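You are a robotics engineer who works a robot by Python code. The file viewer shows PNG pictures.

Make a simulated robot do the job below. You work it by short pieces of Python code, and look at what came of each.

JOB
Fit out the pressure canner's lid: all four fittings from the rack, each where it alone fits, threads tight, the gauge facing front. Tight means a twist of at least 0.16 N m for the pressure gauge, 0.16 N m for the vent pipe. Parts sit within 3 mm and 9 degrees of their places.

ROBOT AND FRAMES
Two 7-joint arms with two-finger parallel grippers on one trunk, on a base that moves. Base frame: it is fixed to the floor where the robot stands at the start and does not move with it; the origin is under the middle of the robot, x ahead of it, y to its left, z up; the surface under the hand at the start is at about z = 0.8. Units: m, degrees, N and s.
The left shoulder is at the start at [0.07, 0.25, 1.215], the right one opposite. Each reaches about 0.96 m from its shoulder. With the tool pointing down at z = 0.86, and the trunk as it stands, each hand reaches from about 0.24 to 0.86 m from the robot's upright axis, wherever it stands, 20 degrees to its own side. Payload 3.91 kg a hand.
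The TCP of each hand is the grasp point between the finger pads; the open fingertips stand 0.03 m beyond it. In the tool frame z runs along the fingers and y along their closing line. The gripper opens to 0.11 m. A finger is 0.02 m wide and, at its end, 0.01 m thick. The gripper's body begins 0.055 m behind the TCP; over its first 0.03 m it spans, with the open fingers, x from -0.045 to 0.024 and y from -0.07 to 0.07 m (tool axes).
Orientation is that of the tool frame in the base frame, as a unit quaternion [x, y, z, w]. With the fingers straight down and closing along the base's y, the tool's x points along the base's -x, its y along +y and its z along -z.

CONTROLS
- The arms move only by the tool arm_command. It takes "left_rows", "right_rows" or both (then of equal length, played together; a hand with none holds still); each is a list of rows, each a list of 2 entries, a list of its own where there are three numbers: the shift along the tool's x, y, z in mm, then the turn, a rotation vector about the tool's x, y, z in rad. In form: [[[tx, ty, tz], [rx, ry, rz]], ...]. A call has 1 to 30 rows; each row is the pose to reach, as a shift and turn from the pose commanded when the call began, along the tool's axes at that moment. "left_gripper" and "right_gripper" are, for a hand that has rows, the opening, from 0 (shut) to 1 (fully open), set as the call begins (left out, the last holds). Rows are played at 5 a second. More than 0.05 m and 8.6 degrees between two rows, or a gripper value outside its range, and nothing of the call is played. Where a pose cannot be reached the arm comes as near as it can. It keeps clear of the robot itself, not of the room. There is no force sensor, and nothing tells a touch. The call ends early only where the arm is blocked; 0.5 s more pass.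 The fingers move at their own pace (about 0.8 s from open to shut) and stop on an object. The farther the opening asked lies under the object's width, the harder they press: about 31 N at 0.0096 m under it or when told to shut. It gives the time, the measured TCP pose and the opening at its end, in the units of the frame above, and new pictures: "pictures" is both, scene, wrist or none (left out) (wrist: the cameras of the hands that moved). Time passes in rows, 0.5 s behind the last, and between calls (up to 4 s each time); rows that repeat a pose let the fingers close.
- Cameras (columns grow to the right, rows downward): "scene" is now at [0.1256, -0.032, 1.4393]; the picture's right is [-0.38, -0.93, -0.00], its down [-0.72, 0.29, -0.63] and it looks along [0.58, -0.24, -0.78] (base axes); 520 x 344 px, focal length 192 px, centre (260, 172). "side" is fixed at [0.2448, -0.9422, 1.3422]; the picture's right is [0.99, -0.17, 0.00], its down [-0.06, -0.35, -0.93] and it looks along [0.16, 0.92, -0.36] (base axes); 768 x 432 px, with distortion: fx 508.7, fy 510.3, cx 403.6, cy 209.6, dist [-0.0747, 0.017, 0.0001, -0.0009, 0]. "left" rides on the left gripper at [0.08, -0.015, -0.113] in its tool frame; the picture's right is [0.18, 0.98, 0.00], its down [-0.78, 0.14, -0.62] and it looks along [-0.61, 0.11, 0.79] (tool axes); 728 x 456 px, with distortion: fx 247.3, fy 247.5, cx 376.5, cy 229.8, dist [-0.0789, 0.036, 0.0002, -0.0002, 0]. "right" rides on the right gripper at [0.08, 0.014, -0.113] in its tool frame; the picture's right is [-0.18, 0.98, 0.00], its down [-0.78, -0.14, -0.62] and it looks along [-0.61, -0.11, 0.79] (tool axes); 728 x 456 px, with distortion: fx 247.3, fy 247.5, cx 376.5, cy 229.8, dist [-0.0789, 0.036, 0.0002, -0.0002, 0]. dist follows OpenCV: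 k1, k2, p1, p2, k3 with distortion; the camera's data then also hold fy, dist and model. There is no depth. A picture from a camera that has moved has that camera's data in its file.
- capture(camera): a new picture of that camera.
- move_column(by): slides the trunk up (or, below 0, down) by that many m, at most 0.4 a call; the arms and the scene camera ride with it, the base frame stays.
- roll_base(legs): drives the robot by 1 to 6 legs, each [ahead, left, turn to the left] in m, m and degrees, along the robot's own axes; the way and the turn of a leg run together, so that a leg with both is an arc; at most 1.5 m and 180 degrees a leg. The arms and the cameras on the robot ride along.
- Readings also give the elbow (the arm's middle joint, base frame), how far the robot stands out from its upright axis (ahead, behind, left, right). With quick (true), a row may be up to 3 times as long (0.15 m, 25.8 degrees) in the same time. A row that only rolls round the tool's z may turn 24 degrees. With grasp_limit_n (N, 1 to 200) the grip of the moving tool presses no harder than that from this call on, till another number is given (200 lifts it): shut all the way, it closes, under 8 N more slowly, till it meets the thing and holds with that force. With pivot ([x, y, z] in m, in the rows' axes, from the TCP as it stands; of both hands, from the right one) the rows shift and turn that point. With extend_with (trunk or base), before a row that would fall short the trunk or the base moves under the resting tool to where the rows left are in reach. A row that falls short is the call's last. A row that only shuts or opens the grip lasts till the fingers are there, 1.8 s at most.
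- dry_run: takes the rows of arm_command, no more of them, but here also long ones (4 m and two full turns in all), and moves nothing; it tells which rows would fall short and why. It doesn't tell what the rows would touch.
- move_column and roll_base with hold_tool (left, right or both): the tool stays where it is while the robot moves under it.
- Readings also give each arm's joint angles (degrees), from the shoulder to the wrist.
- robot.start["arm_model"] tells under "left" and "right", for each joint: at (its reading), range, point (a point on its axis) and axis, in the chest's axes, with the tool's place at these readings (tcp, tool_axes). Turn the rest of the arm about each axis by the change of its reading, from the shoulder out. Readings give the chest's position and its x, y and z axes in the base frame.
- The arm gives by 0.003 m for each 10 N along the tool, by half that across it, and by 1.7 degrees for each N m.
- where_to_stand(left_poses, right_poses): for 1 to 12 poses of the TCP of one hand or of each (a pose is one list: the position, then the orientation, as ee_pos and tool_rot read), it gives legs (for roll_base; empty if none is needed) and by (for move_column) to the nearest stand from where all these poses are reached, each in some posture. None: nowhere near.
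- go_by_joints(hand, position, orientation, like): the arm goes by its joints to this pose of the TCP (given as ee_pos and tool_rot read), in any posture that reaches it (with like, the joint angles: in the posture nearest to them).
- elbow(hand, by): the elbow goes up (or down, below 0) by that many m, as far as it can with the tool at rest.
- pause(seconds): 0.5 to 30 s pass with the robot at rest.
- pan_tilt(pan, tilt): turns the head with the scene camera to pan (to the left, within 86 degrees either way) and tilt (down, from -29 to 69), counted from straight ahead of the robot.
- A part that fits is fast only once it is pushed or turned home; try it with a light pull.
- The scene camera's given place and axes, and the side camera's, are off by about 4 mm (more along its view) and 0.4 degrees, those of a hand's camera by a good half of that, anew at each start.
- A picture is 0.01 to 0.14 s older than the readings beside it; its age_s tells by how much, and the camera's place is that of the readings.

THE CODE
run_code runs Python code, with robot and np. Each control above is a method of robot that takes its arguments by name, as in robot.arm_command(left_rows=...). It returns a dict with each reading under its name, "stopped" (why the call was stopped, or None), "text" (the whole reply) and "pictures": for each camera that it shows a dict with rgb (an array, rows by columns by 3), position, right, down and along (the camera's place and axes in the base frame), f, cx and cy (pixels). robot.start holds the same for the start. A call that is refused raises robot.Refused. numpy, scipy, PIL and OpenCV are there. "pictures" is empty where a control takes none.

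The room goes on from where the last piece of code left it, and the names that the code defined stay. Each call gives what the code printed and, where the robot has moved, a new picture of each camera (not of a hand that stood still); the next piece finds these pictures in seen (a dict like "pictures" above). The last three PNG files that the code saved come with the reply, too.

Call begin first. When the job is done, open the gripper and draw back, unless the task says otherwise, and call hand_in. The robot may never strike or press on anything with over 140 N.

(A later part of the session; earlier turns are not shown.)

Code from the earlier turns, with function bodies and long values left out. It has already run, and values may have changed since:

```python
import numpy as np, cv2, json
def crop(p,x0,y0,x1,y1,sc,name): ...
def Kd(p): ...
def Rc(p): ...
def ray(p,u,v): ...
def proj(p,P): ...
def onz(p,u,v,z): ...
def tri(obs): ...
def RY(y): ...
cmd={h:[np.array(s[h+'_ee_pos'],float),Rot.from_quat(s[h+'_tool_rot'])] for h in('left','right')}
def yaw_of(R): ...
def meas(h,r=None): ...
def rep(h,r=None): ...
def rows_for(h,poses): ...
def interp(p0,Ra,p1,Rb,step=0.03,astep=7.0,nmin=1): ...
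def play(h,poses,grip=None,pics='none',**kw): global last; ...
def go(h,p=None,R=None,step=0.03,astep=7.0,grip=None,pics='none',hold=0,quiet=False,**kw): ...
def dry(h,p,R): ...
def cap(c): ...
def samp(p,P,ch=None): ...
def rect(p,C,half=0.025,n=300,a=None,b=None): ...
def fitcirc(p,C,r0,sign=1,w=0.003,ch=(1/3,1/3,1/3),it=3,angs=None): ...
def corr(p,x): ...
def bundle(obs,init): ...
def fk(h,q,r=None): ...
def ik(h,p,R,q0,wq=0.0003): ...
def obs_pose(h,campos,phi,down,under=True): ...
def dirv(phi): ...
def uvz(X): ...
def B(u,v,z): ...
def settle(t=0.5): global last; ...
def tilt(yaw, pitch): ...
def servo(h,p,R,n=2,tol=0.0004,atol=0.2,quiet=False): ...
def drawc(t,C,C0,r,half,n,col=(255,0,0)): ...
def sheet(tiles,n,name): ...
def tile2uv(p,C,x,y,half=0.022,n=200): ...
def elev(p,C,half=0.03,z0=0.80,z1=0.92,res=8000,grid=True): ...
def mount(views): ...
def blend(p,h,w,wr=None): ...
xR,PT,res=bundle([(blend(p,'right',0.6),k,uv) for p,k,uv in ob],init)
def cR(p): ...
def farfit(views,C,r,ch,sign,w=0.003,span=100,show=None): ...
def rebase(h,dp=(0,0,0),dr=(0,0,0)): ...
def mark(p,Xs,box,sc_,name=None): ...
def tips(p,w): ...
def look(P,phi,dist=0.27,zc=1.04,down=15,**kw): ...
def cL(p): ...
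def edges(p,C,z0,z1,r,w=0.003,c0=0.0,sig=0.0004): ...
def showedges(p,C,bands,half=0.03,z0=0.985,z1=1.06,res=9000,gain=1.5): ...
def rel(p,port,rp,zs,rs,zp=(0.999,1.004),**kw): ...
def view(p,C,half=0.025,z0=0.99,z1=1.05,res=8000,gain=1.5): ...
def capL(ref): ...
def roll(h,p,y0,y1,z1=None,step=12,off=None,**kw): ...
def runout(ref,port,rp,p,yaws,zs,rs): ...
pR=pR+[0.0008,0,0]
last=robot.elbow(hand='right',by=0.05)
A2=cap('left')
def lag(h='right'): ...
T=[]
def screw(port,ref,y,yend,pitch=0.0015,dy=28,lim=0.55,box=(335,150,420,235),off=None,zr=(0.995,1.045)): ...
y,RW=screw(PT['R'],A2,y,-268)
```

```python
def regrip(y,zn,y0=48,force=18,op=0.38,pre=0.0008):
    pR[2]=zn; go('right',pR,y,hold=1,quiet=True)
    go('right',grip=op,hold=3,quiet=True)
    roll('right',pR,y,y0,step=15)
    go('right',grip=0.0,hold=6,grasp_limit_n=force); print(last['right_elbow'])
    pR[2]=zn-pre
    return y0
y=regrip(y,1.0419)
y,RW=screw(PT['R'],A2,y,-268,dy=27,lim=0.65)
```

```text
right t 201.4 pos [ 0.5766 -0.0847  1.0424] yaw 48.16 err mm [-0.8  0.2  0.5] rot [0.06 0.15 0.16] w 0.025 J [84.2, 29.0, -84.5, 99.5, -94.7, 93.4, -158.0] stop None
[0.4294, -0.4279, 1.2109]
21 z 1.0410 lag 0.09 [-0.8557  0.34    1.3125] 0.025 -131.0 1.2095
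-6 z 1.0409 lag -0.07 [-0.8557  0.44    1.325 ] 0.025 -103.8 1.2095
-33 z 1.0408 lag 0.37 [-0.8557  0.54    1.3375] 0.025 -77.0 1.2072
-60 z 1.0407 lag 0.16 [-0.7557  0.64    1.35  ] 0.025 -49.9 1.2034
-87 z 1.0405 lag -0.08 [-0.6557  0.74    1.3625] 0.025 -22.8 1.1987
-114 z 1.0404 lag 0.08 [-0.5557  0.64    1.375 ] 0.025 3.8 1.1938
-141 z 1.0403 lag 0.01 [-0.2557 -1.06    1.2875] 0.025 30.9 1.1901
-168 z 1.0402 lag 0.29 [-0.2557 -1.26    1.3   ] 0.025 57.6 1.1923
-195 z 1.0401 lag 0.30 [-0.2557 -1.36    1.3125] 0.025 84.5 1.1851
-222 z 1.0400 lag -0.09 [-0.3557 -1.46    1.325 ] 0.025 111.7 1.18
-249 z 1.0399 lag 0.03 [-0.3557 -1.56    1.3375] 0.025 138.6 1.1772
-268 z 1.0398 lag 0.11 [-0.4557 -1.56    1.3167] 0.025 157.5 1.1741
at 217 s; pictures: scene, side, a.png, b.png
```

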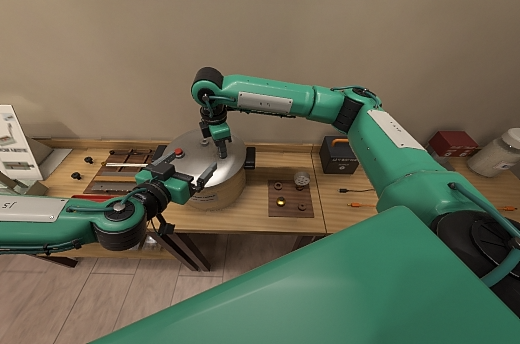

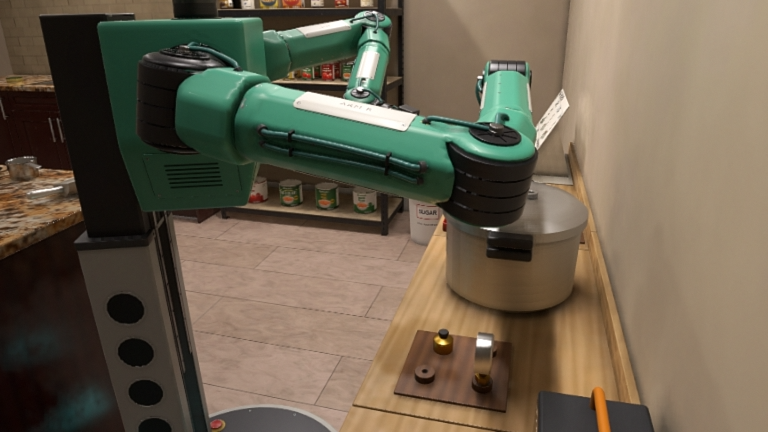

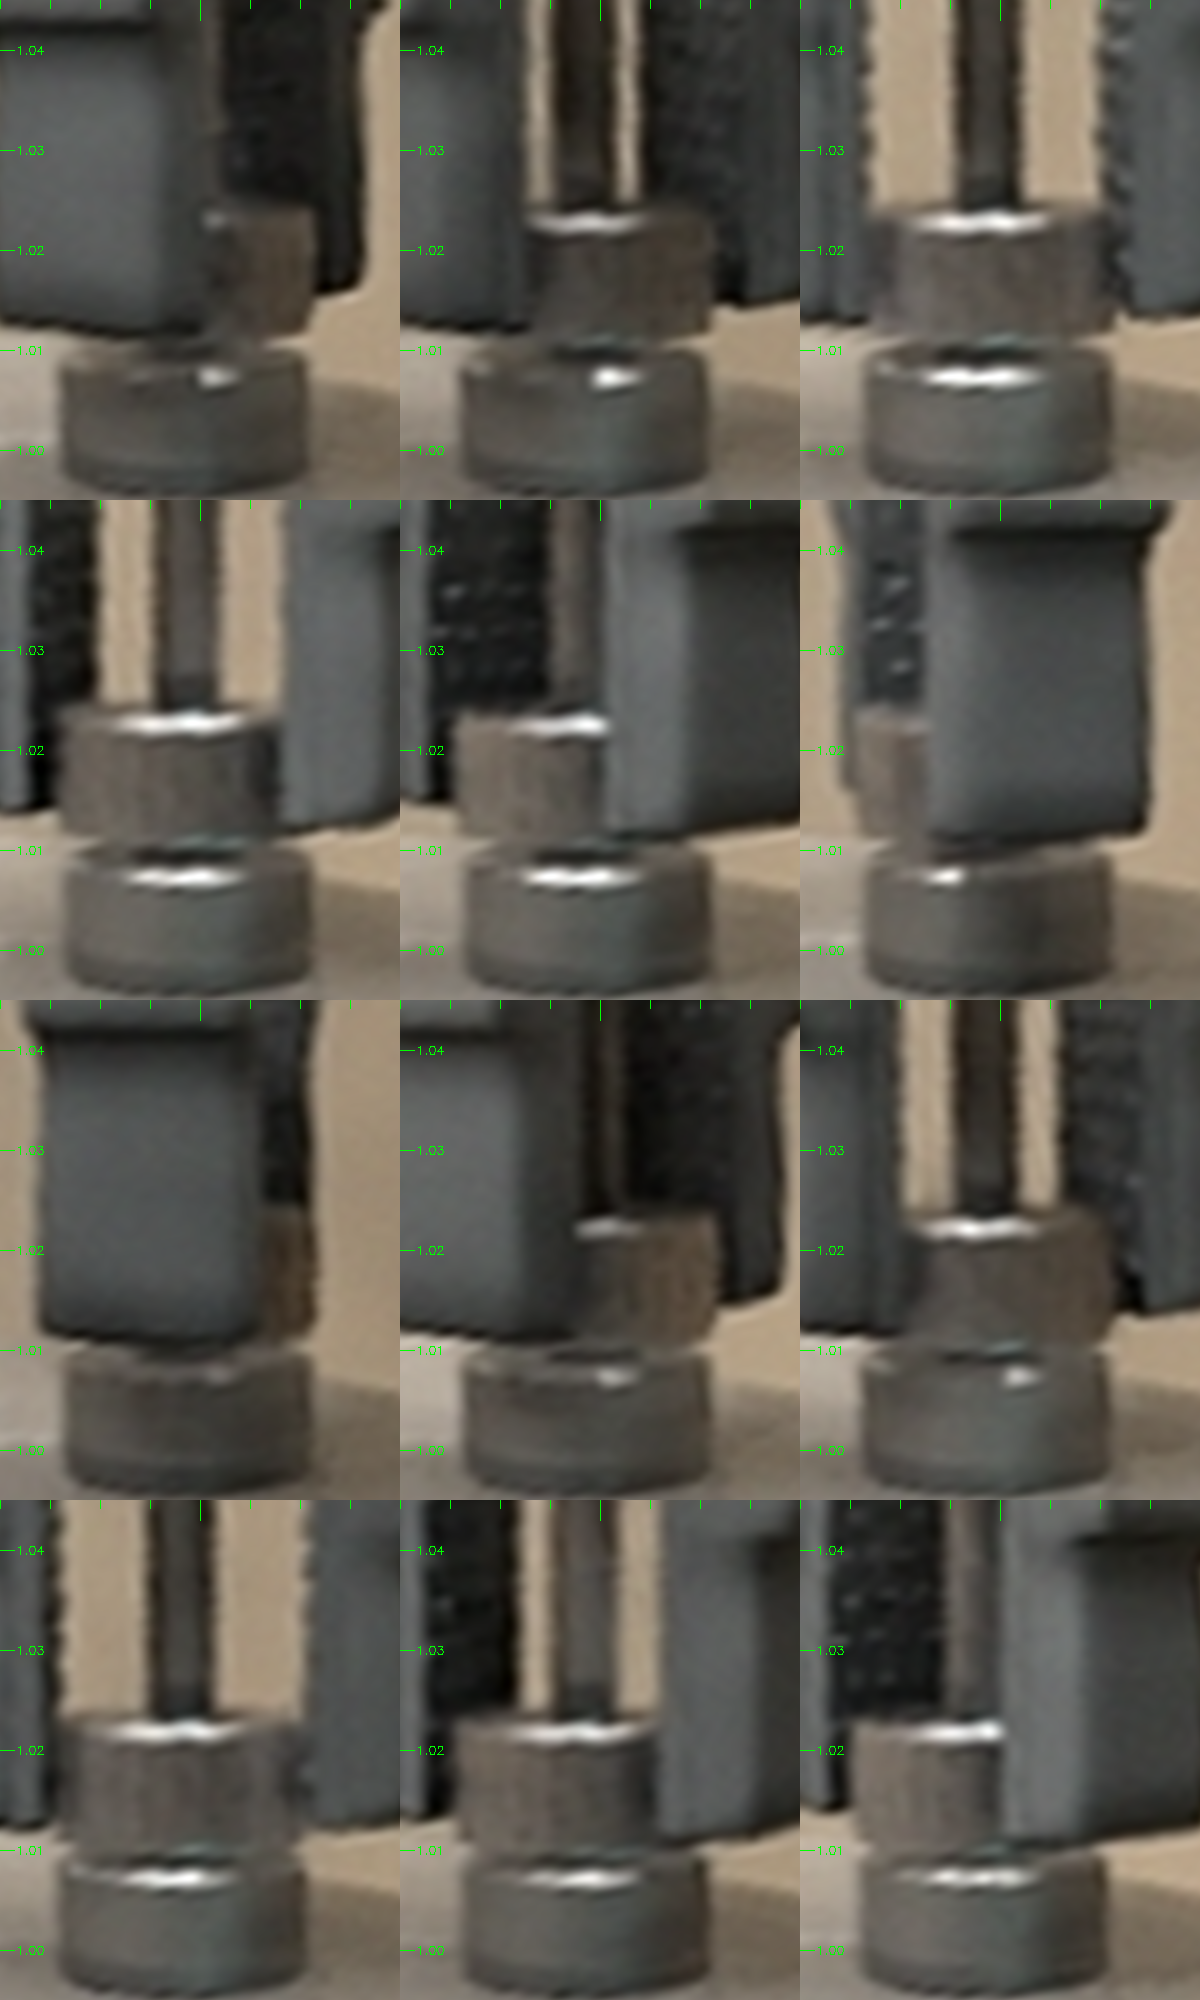

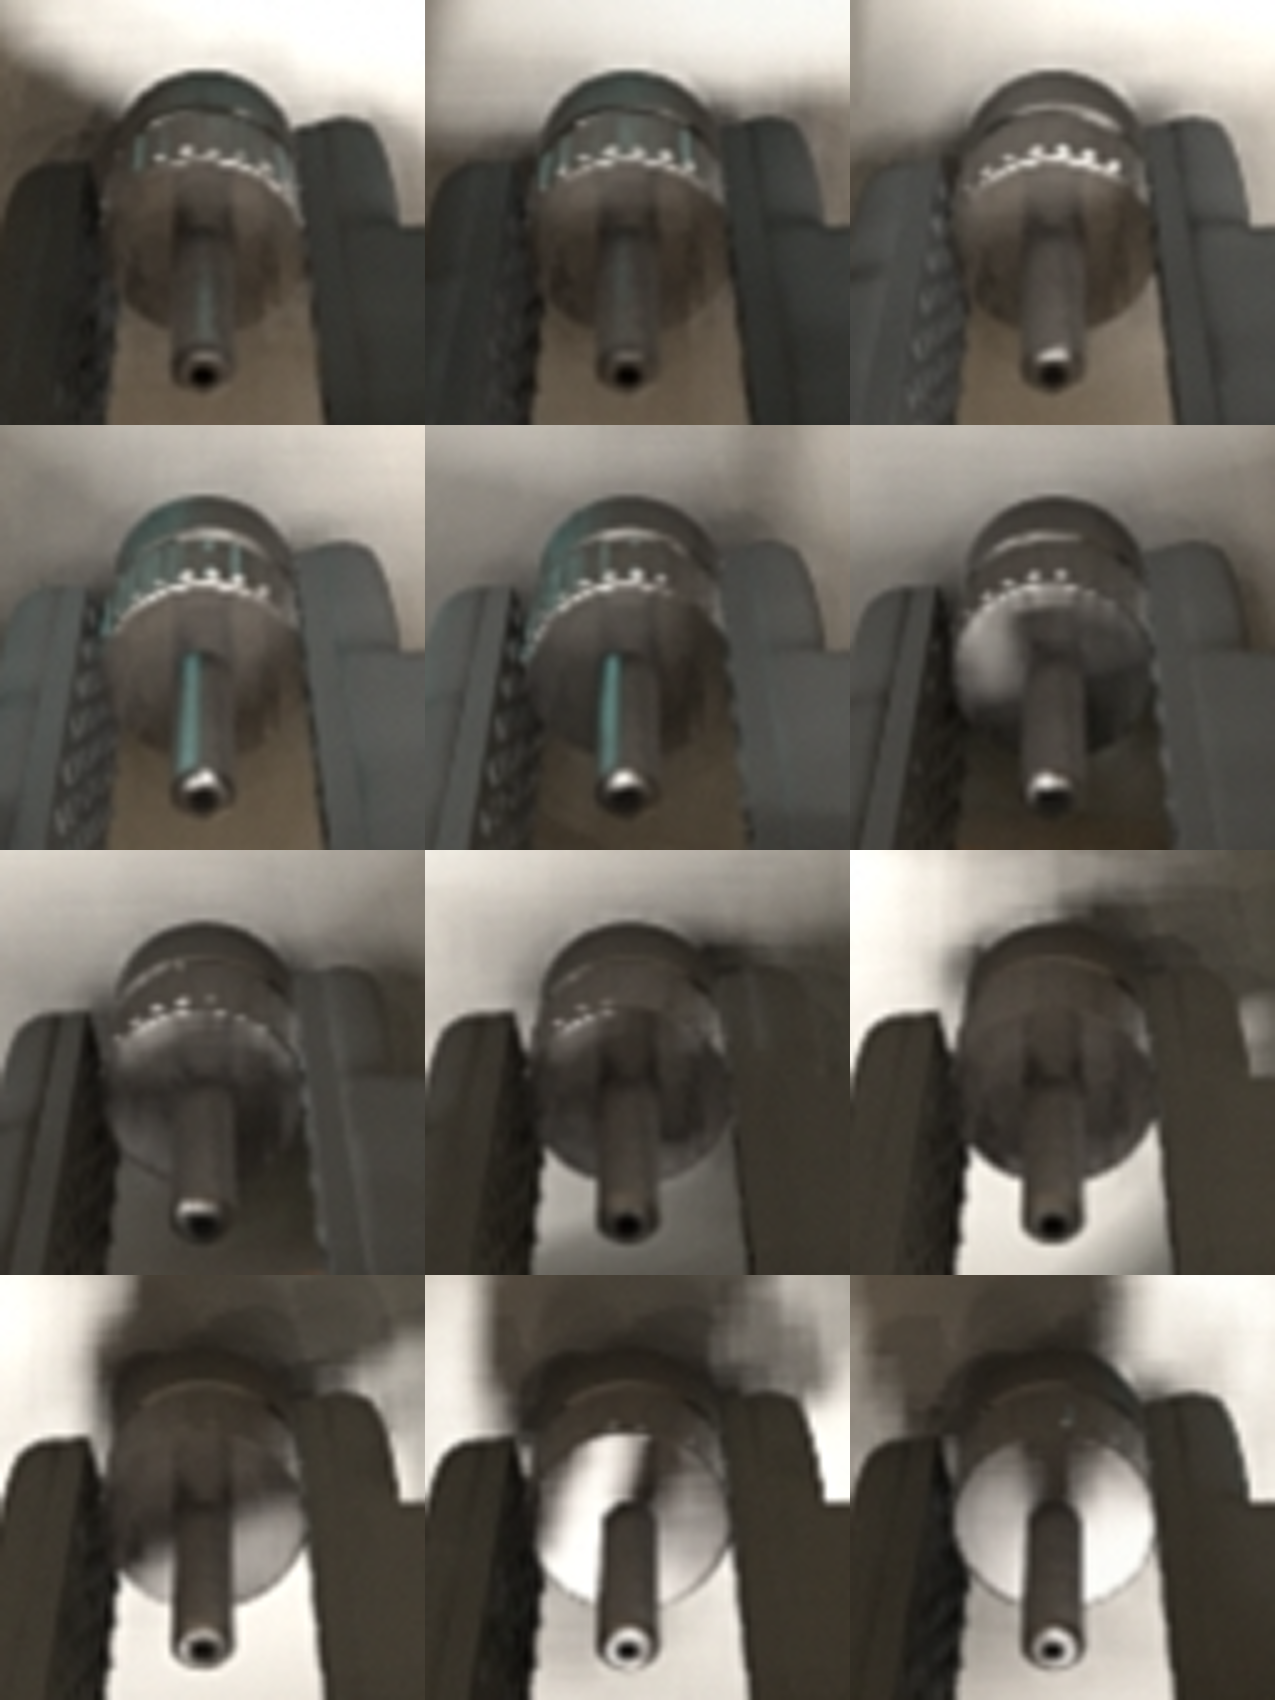

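```python
def regrip(y,zn,zg=None,y0=48,force=18,op=0.38,pre=0.0006):
    pR[2]=zn; go('right',pR,y,hold=1,quiet=True)
    go('right',grip=op,hold=3,quiet=True)
    zg=zn if zg is None else zg
    roll('right',pR,y,y0,z1=zg,step=15); pR[2]=zg
    go('right',grip=0.0,hold=6,grasp_limit_n=force); print(last['right_elbow'])
    pR[2]=zg-pre
    return y0
y=regrip(y,1.0406,1.0415)
y,RW=screw(PT['R'],A2,y,-268,dy=27,lim=0.6)
```

```text
right t 225.6 pos [ 0.5762 -0.0864  1.0429] yaw 48.31 err mm [-1.2 -1.5  1.4] rot [-0.15  0.06  0.31] w 0.0247 J [85.3, 29.0, -84.7, 99.5, -93.8, 93.6, -158.1] stop None
[0.4267, -0.4291, 1.2118]
21 z 1.0408 lag -0.13 [-1.2557 -1.46    2.0125] 0.0247 -130.9 1.2122
-6 z 1.0407 lag -0.19 [-1.2557 -1.36    2.025 ] 0.0247 -103.7 1.2097
-33 z 1.0406 lag 0.12 [-1.2557 -1.36    1.9375] 0.0247 -77.1 1.2046
-60 z 1.0405 lag -0.00 [-1.2557 -1.26    1.95  ] 0.0247 -50.1 1.2013
-87 z 1.0403 lag -0.25 [-1.1557 -1.26    1.9625] 0.0247 -22.9 1.2011
-114 z 1.0402 lag 0.33 [-1.0557 -1.26    1.975 ] 0.0247 3.5 1.1899
-141 z 1.0401 lag 0.15 [ 0.2443 -1.06    1.2875] 0.0247 30.7 1.1899
-168 z 1.0400 lag -0.18 [ 0.2443 -1.16    1.3   ] 0.0247 57.9 1.1842
-195 z 1.0399 lag 0.05 [ 0.3443 -1.16    1.3125] 0.0247 84.6 1.1831
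-222 z 1.0398 lag -0.09 [ 0.2443 -1.26    1.325 ] 0.0247 111.5 1.176
-249 z 1.0397 lag -0.06 [ 0.2443 -1.36    1.3375] 0.0247 138.2 1.1688
-268 z 1.0396 lag 0.35 [ 0.1443 -1.26    1.3167] 0.0247 156.7 1.1642
at 241 s; pictures: scene, side, a.png, b.png
```

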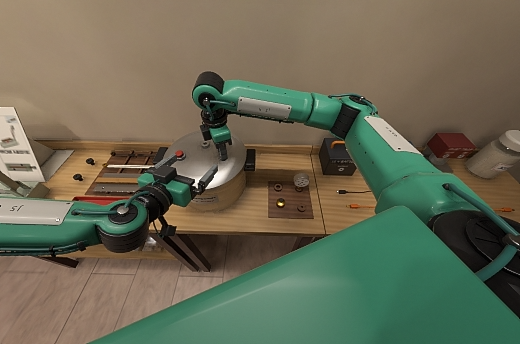

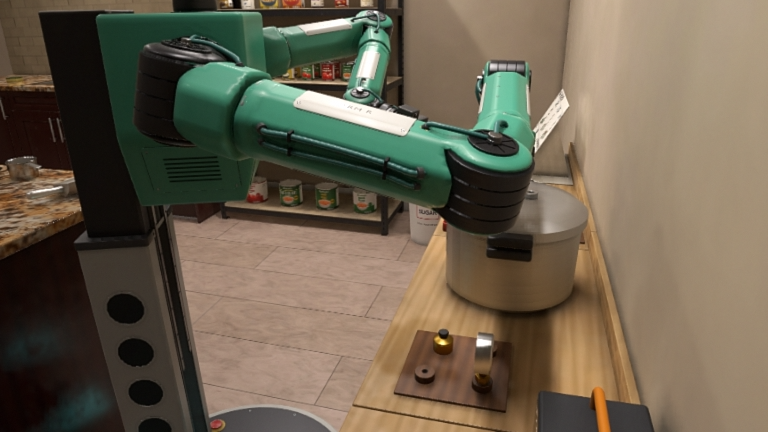

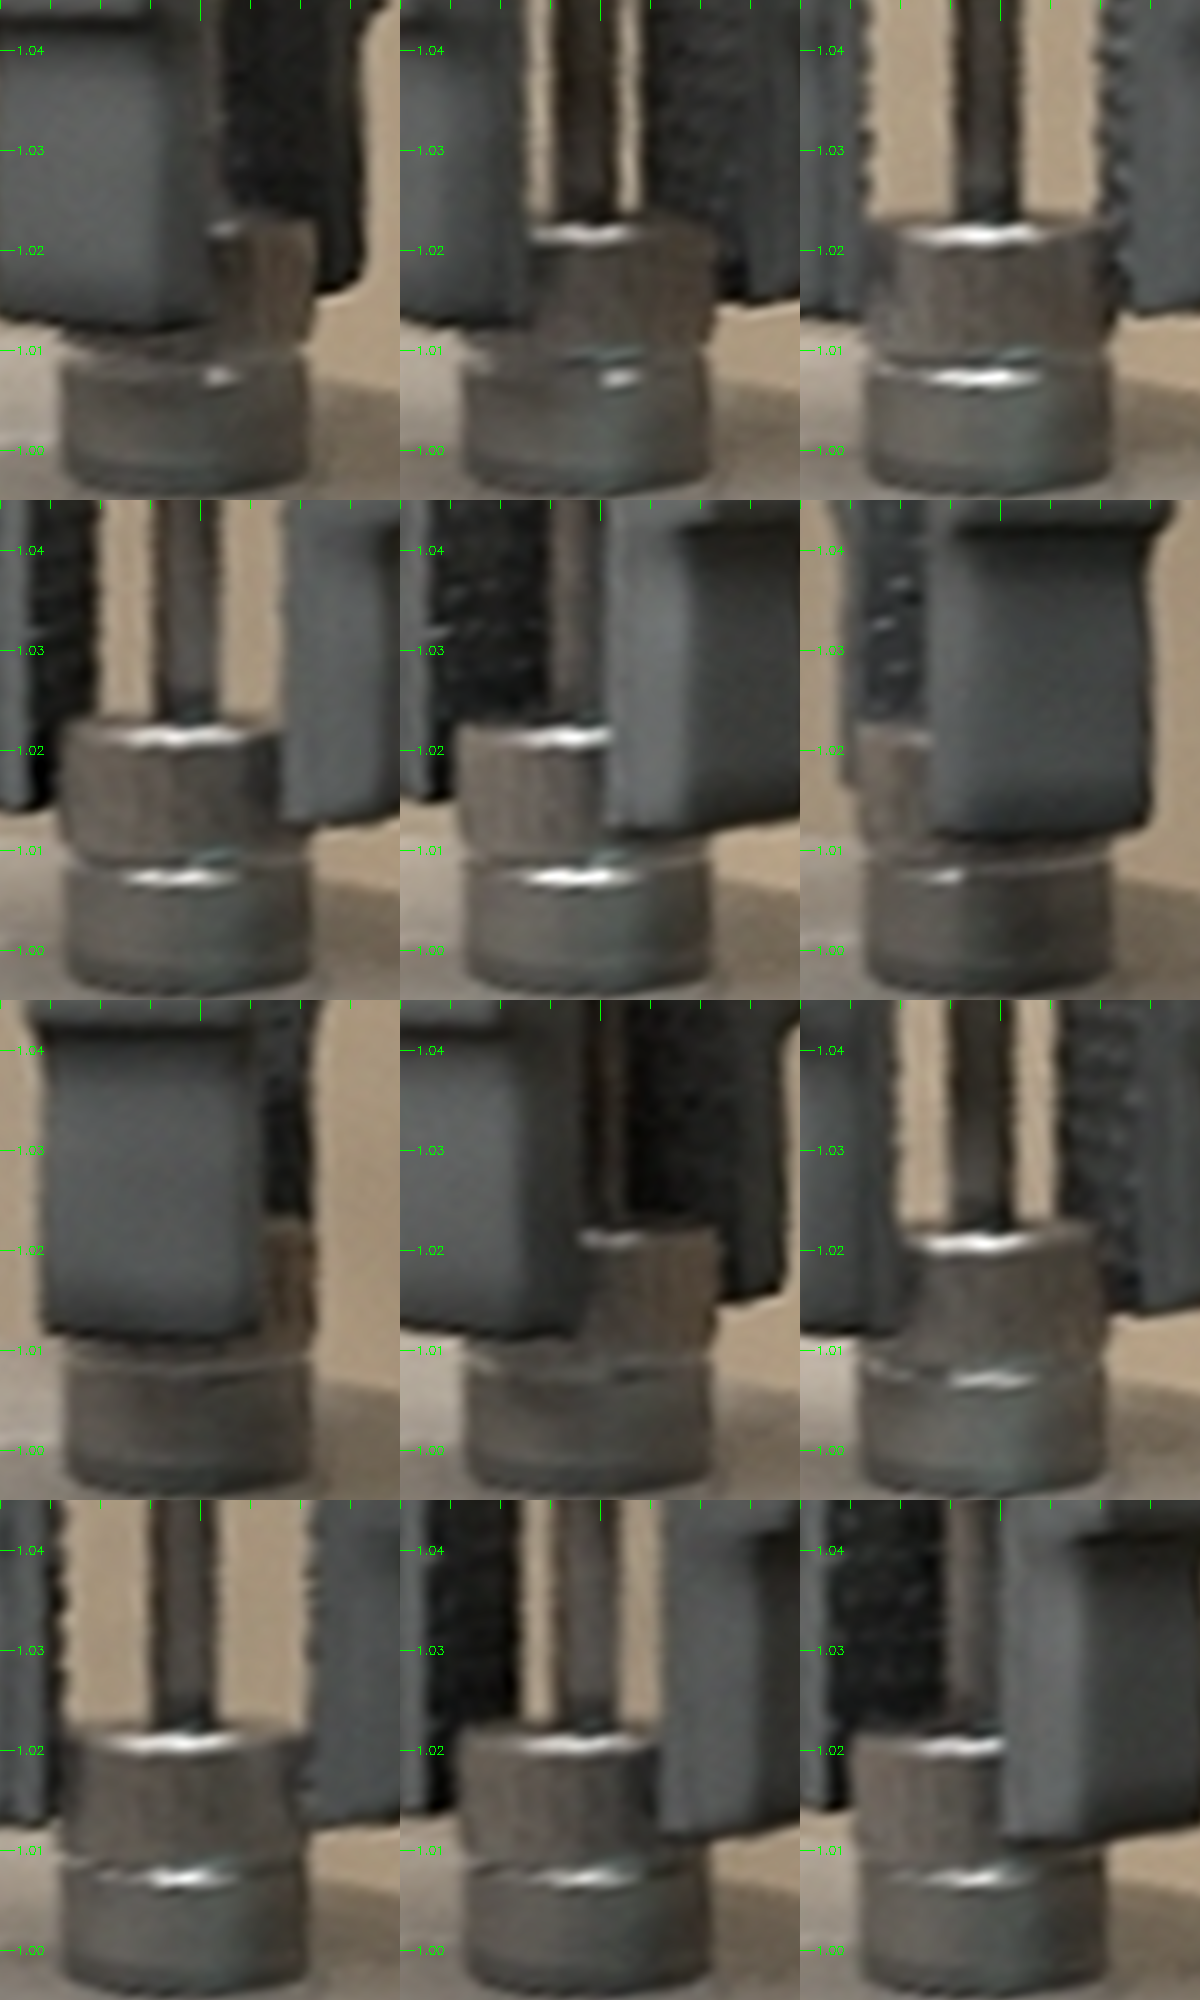

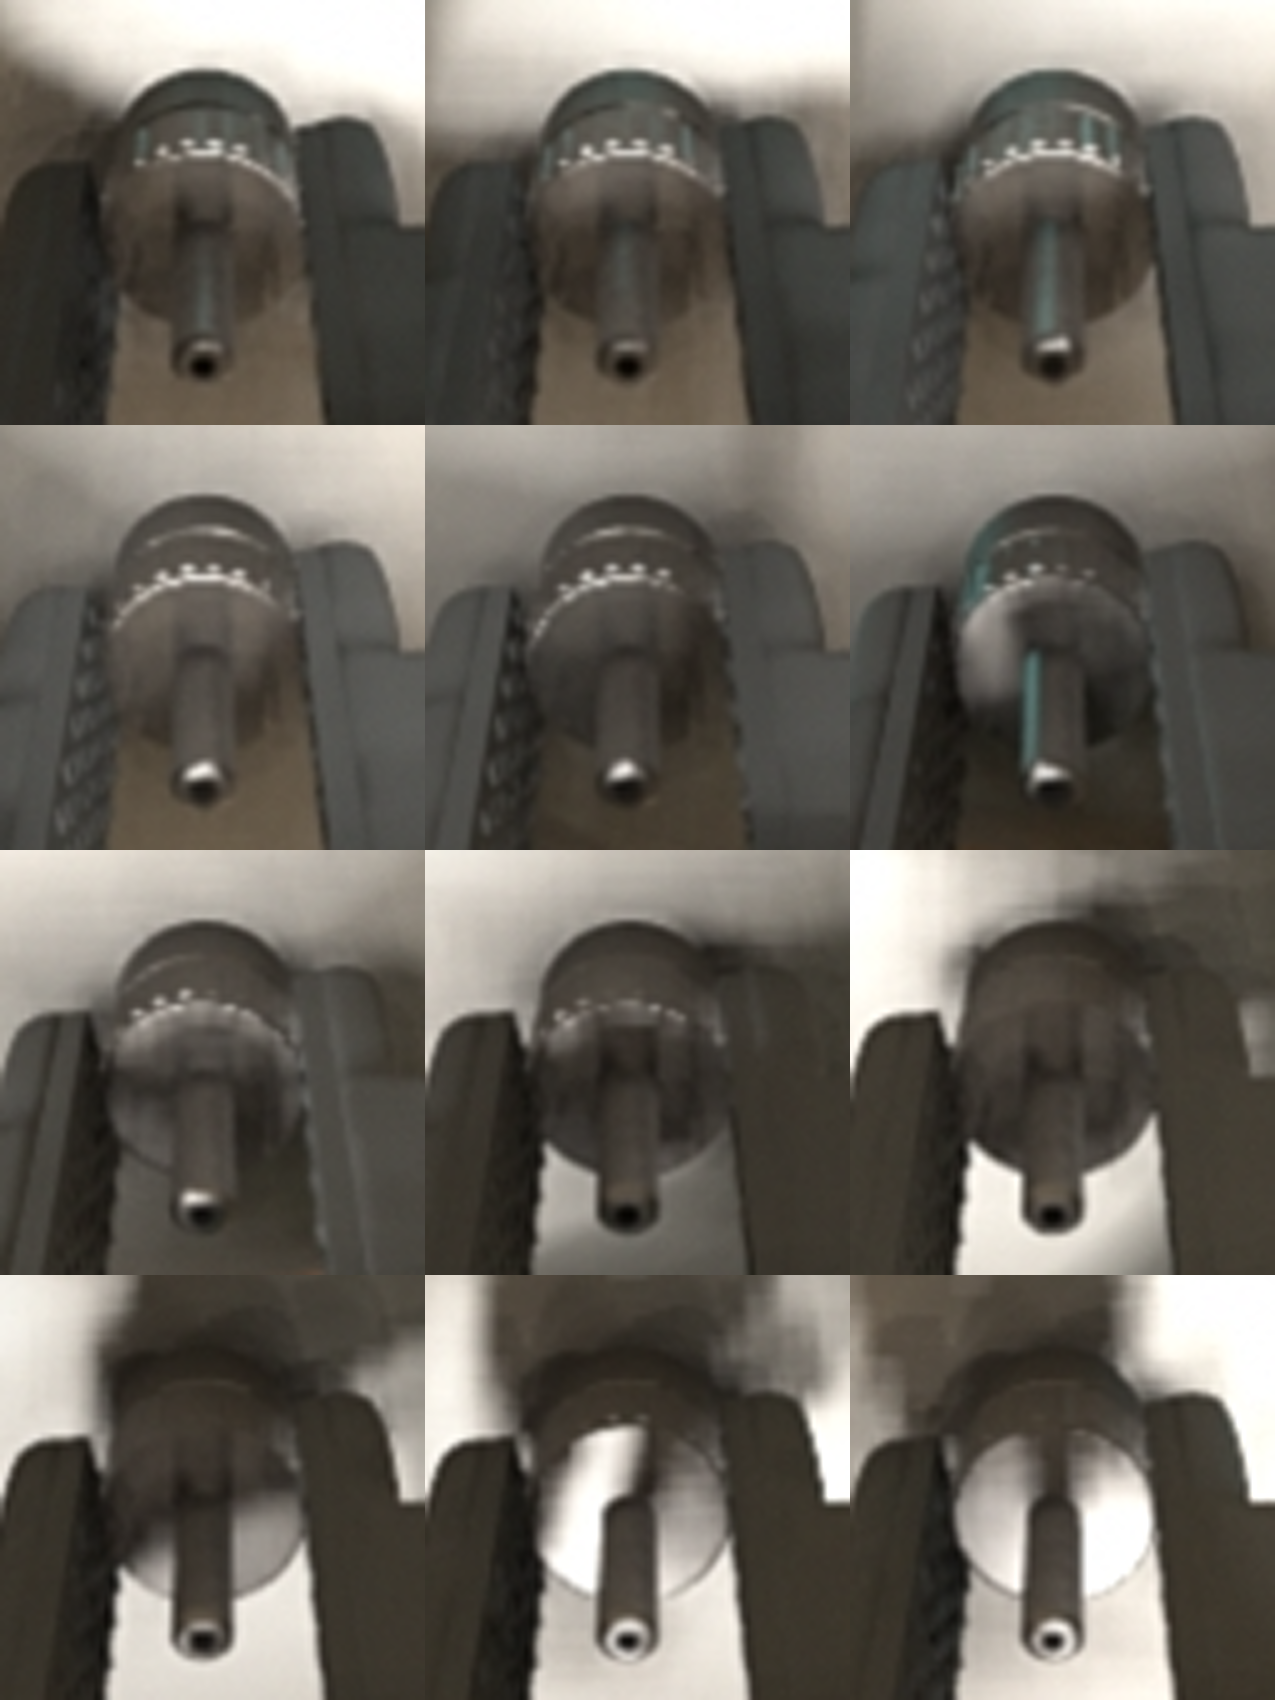

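```python
y=regrip(y,1.0402,1.0402)
K0=cap('right')
y,RW=screw(PT['R'],A2,y,-42,dy=10,lim=0.6)
```

```text
right t 250.1 pos [ 0.5768 -0.0847  1.0391] yaw 47.90 err mm [-0.6  0.2 -1.1] rot [ 0.   0.  -0.1] w 0.025 J [84.3, 29.0, -84.5, 99.6, -94.8, 93.4, -157.8] stop None
[0.4308, -0.426, 1.2121]
38 z 1.0396 lag -0.08 [-0.5557  0.24   -0.4583] 0.025 -147.9 1.2096
28 z 1.0395 lag 0.24 [-0.4557  0.24   -0.4167] 0.025 -138.1 1.2092
18 z 1.0395 lag -0.17 [-0.4557  0.24   -0.475 ] 0.025 -127.8 1.2109
8 z 1.0394 lag 0.15 [-0.4557  0.24   -0.4333] 0.025 -118.0 1.2112
-2 z 1.0394 lag 0.17 [-0.4557  0.24   -0.3917] 0.025 -108.1 1.2092
-12 z 1.0393 lag 0.07 [-0.4557  0.24   -0.45  ] 0.025 -98.0 1.2052
-22 z 1.0393 lag 0.21 [-0.4557  0.24   -0.4083] 0.025 -88.2 1.2063
-32 z 1.0393 lag 0.06 [-0.4557  0.24   -0.4667] 0.025 -78.0 1.2053
-42 z 1.0392 lag 0.16 [-0.4557  0.14   -0.425 ] 0.025 -68.2 1.2002
at 257 s; pictures: scene, right, side, a.png, b.png
```

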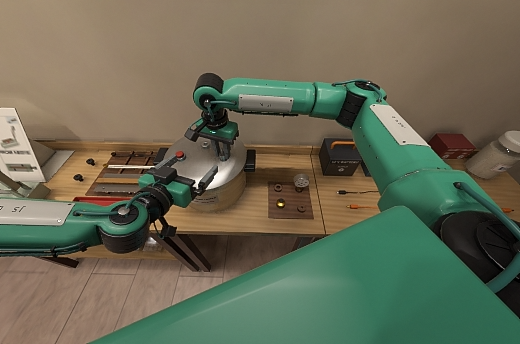

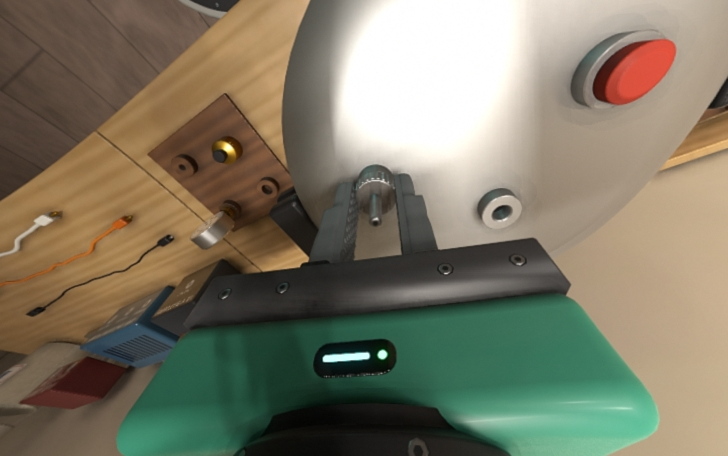

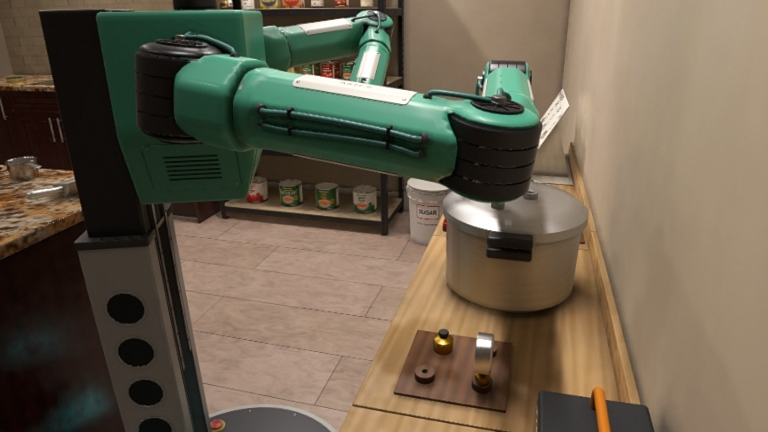

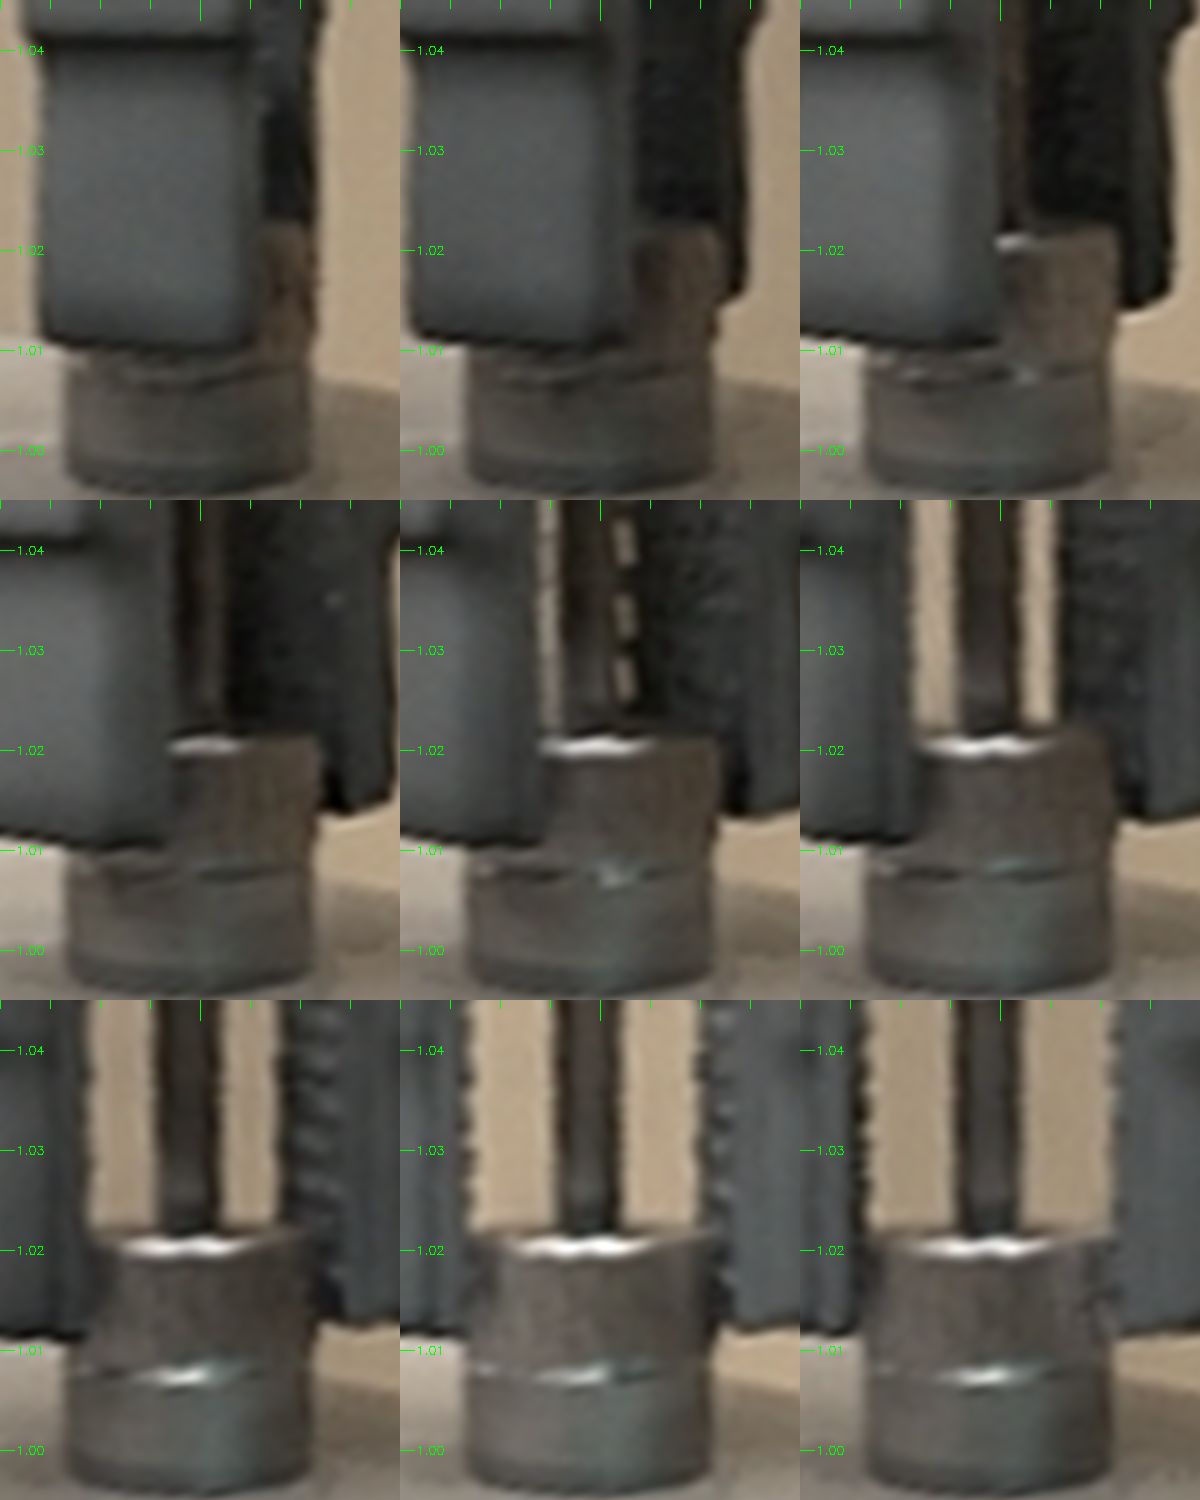

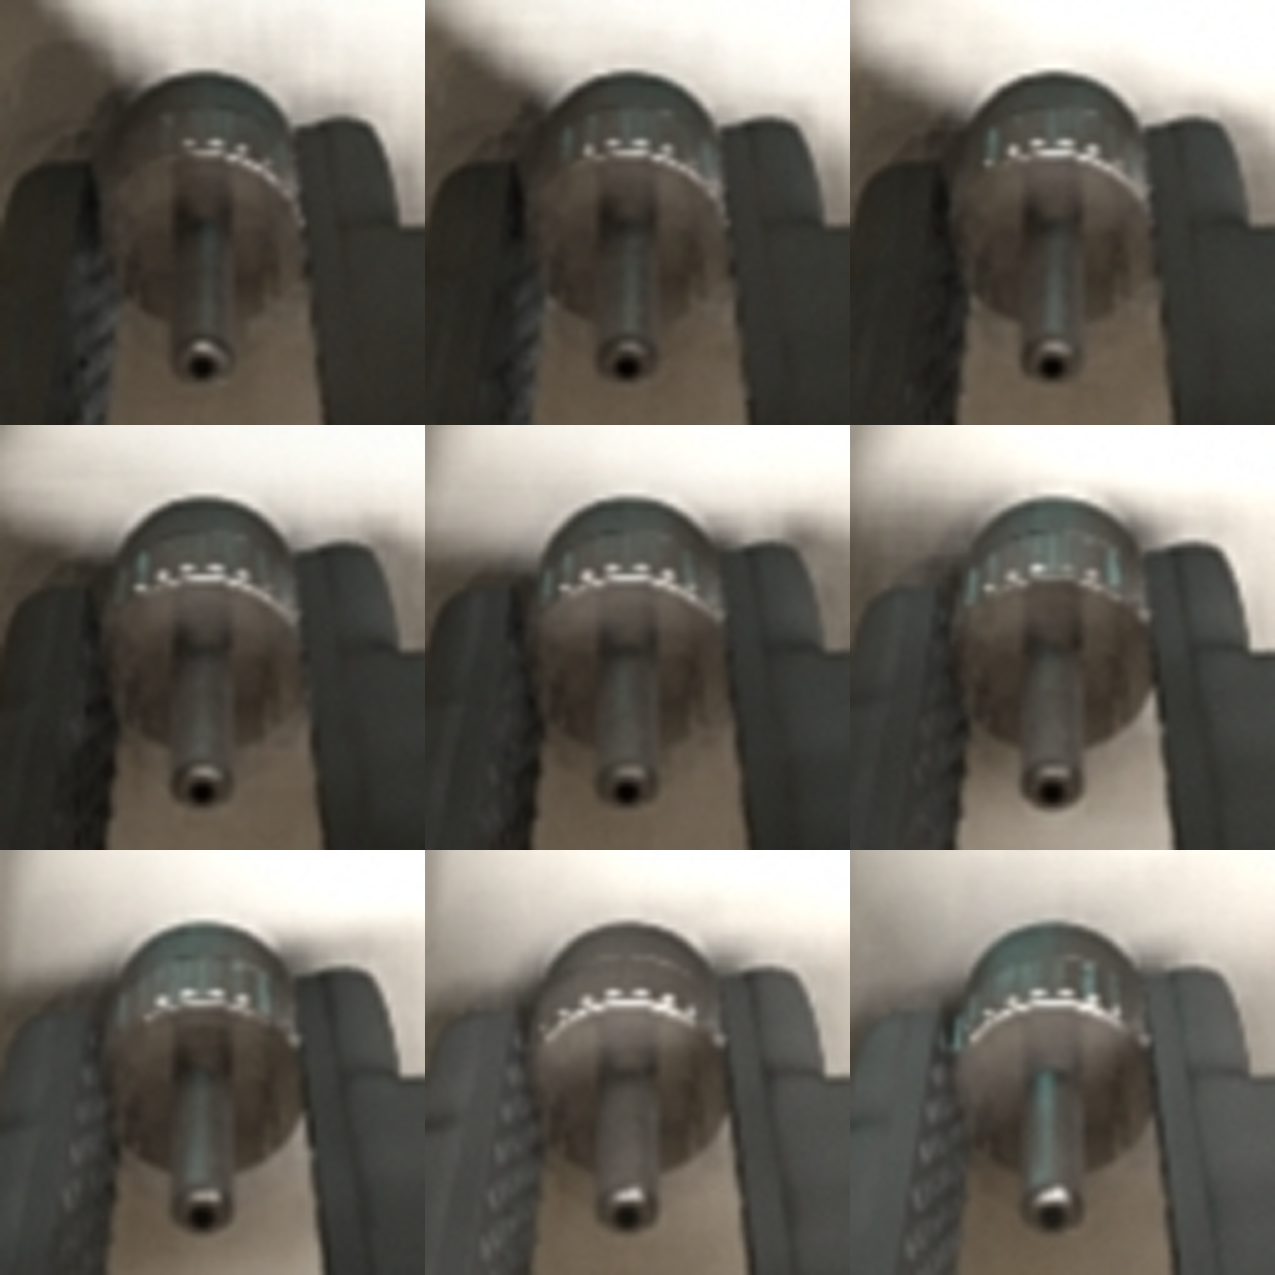

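```python
y,RW=screw(PT['R'],A2,y,-132,dy=10,lim=0.6)
```

```text
-52 z 1.0392 lag 0.15 [-0.4557  0.24   -0.3833] 0.025 -58.4 1.2005
-62 z 1.0391 lag -0.01 [-0.6557 -0.86    0.7583] 0.025 -48.2 1.1971
-72 z 1.0391 lag 0.55 [-0.6557 -0.86    0.8   ] 0.025 -38.7 1.1984
-82 z 1.0391 lag 0.35 [-0.6557 -0.86    0.8417] 0.0249 -28.7 1.1955
-92 z 1.0390 lag 0.70 [-0.7557 -0.56    0.8833] 0.025 -18.7 1.1941
at 260 s; pictures: scene, right, side, a.png, b.png
```

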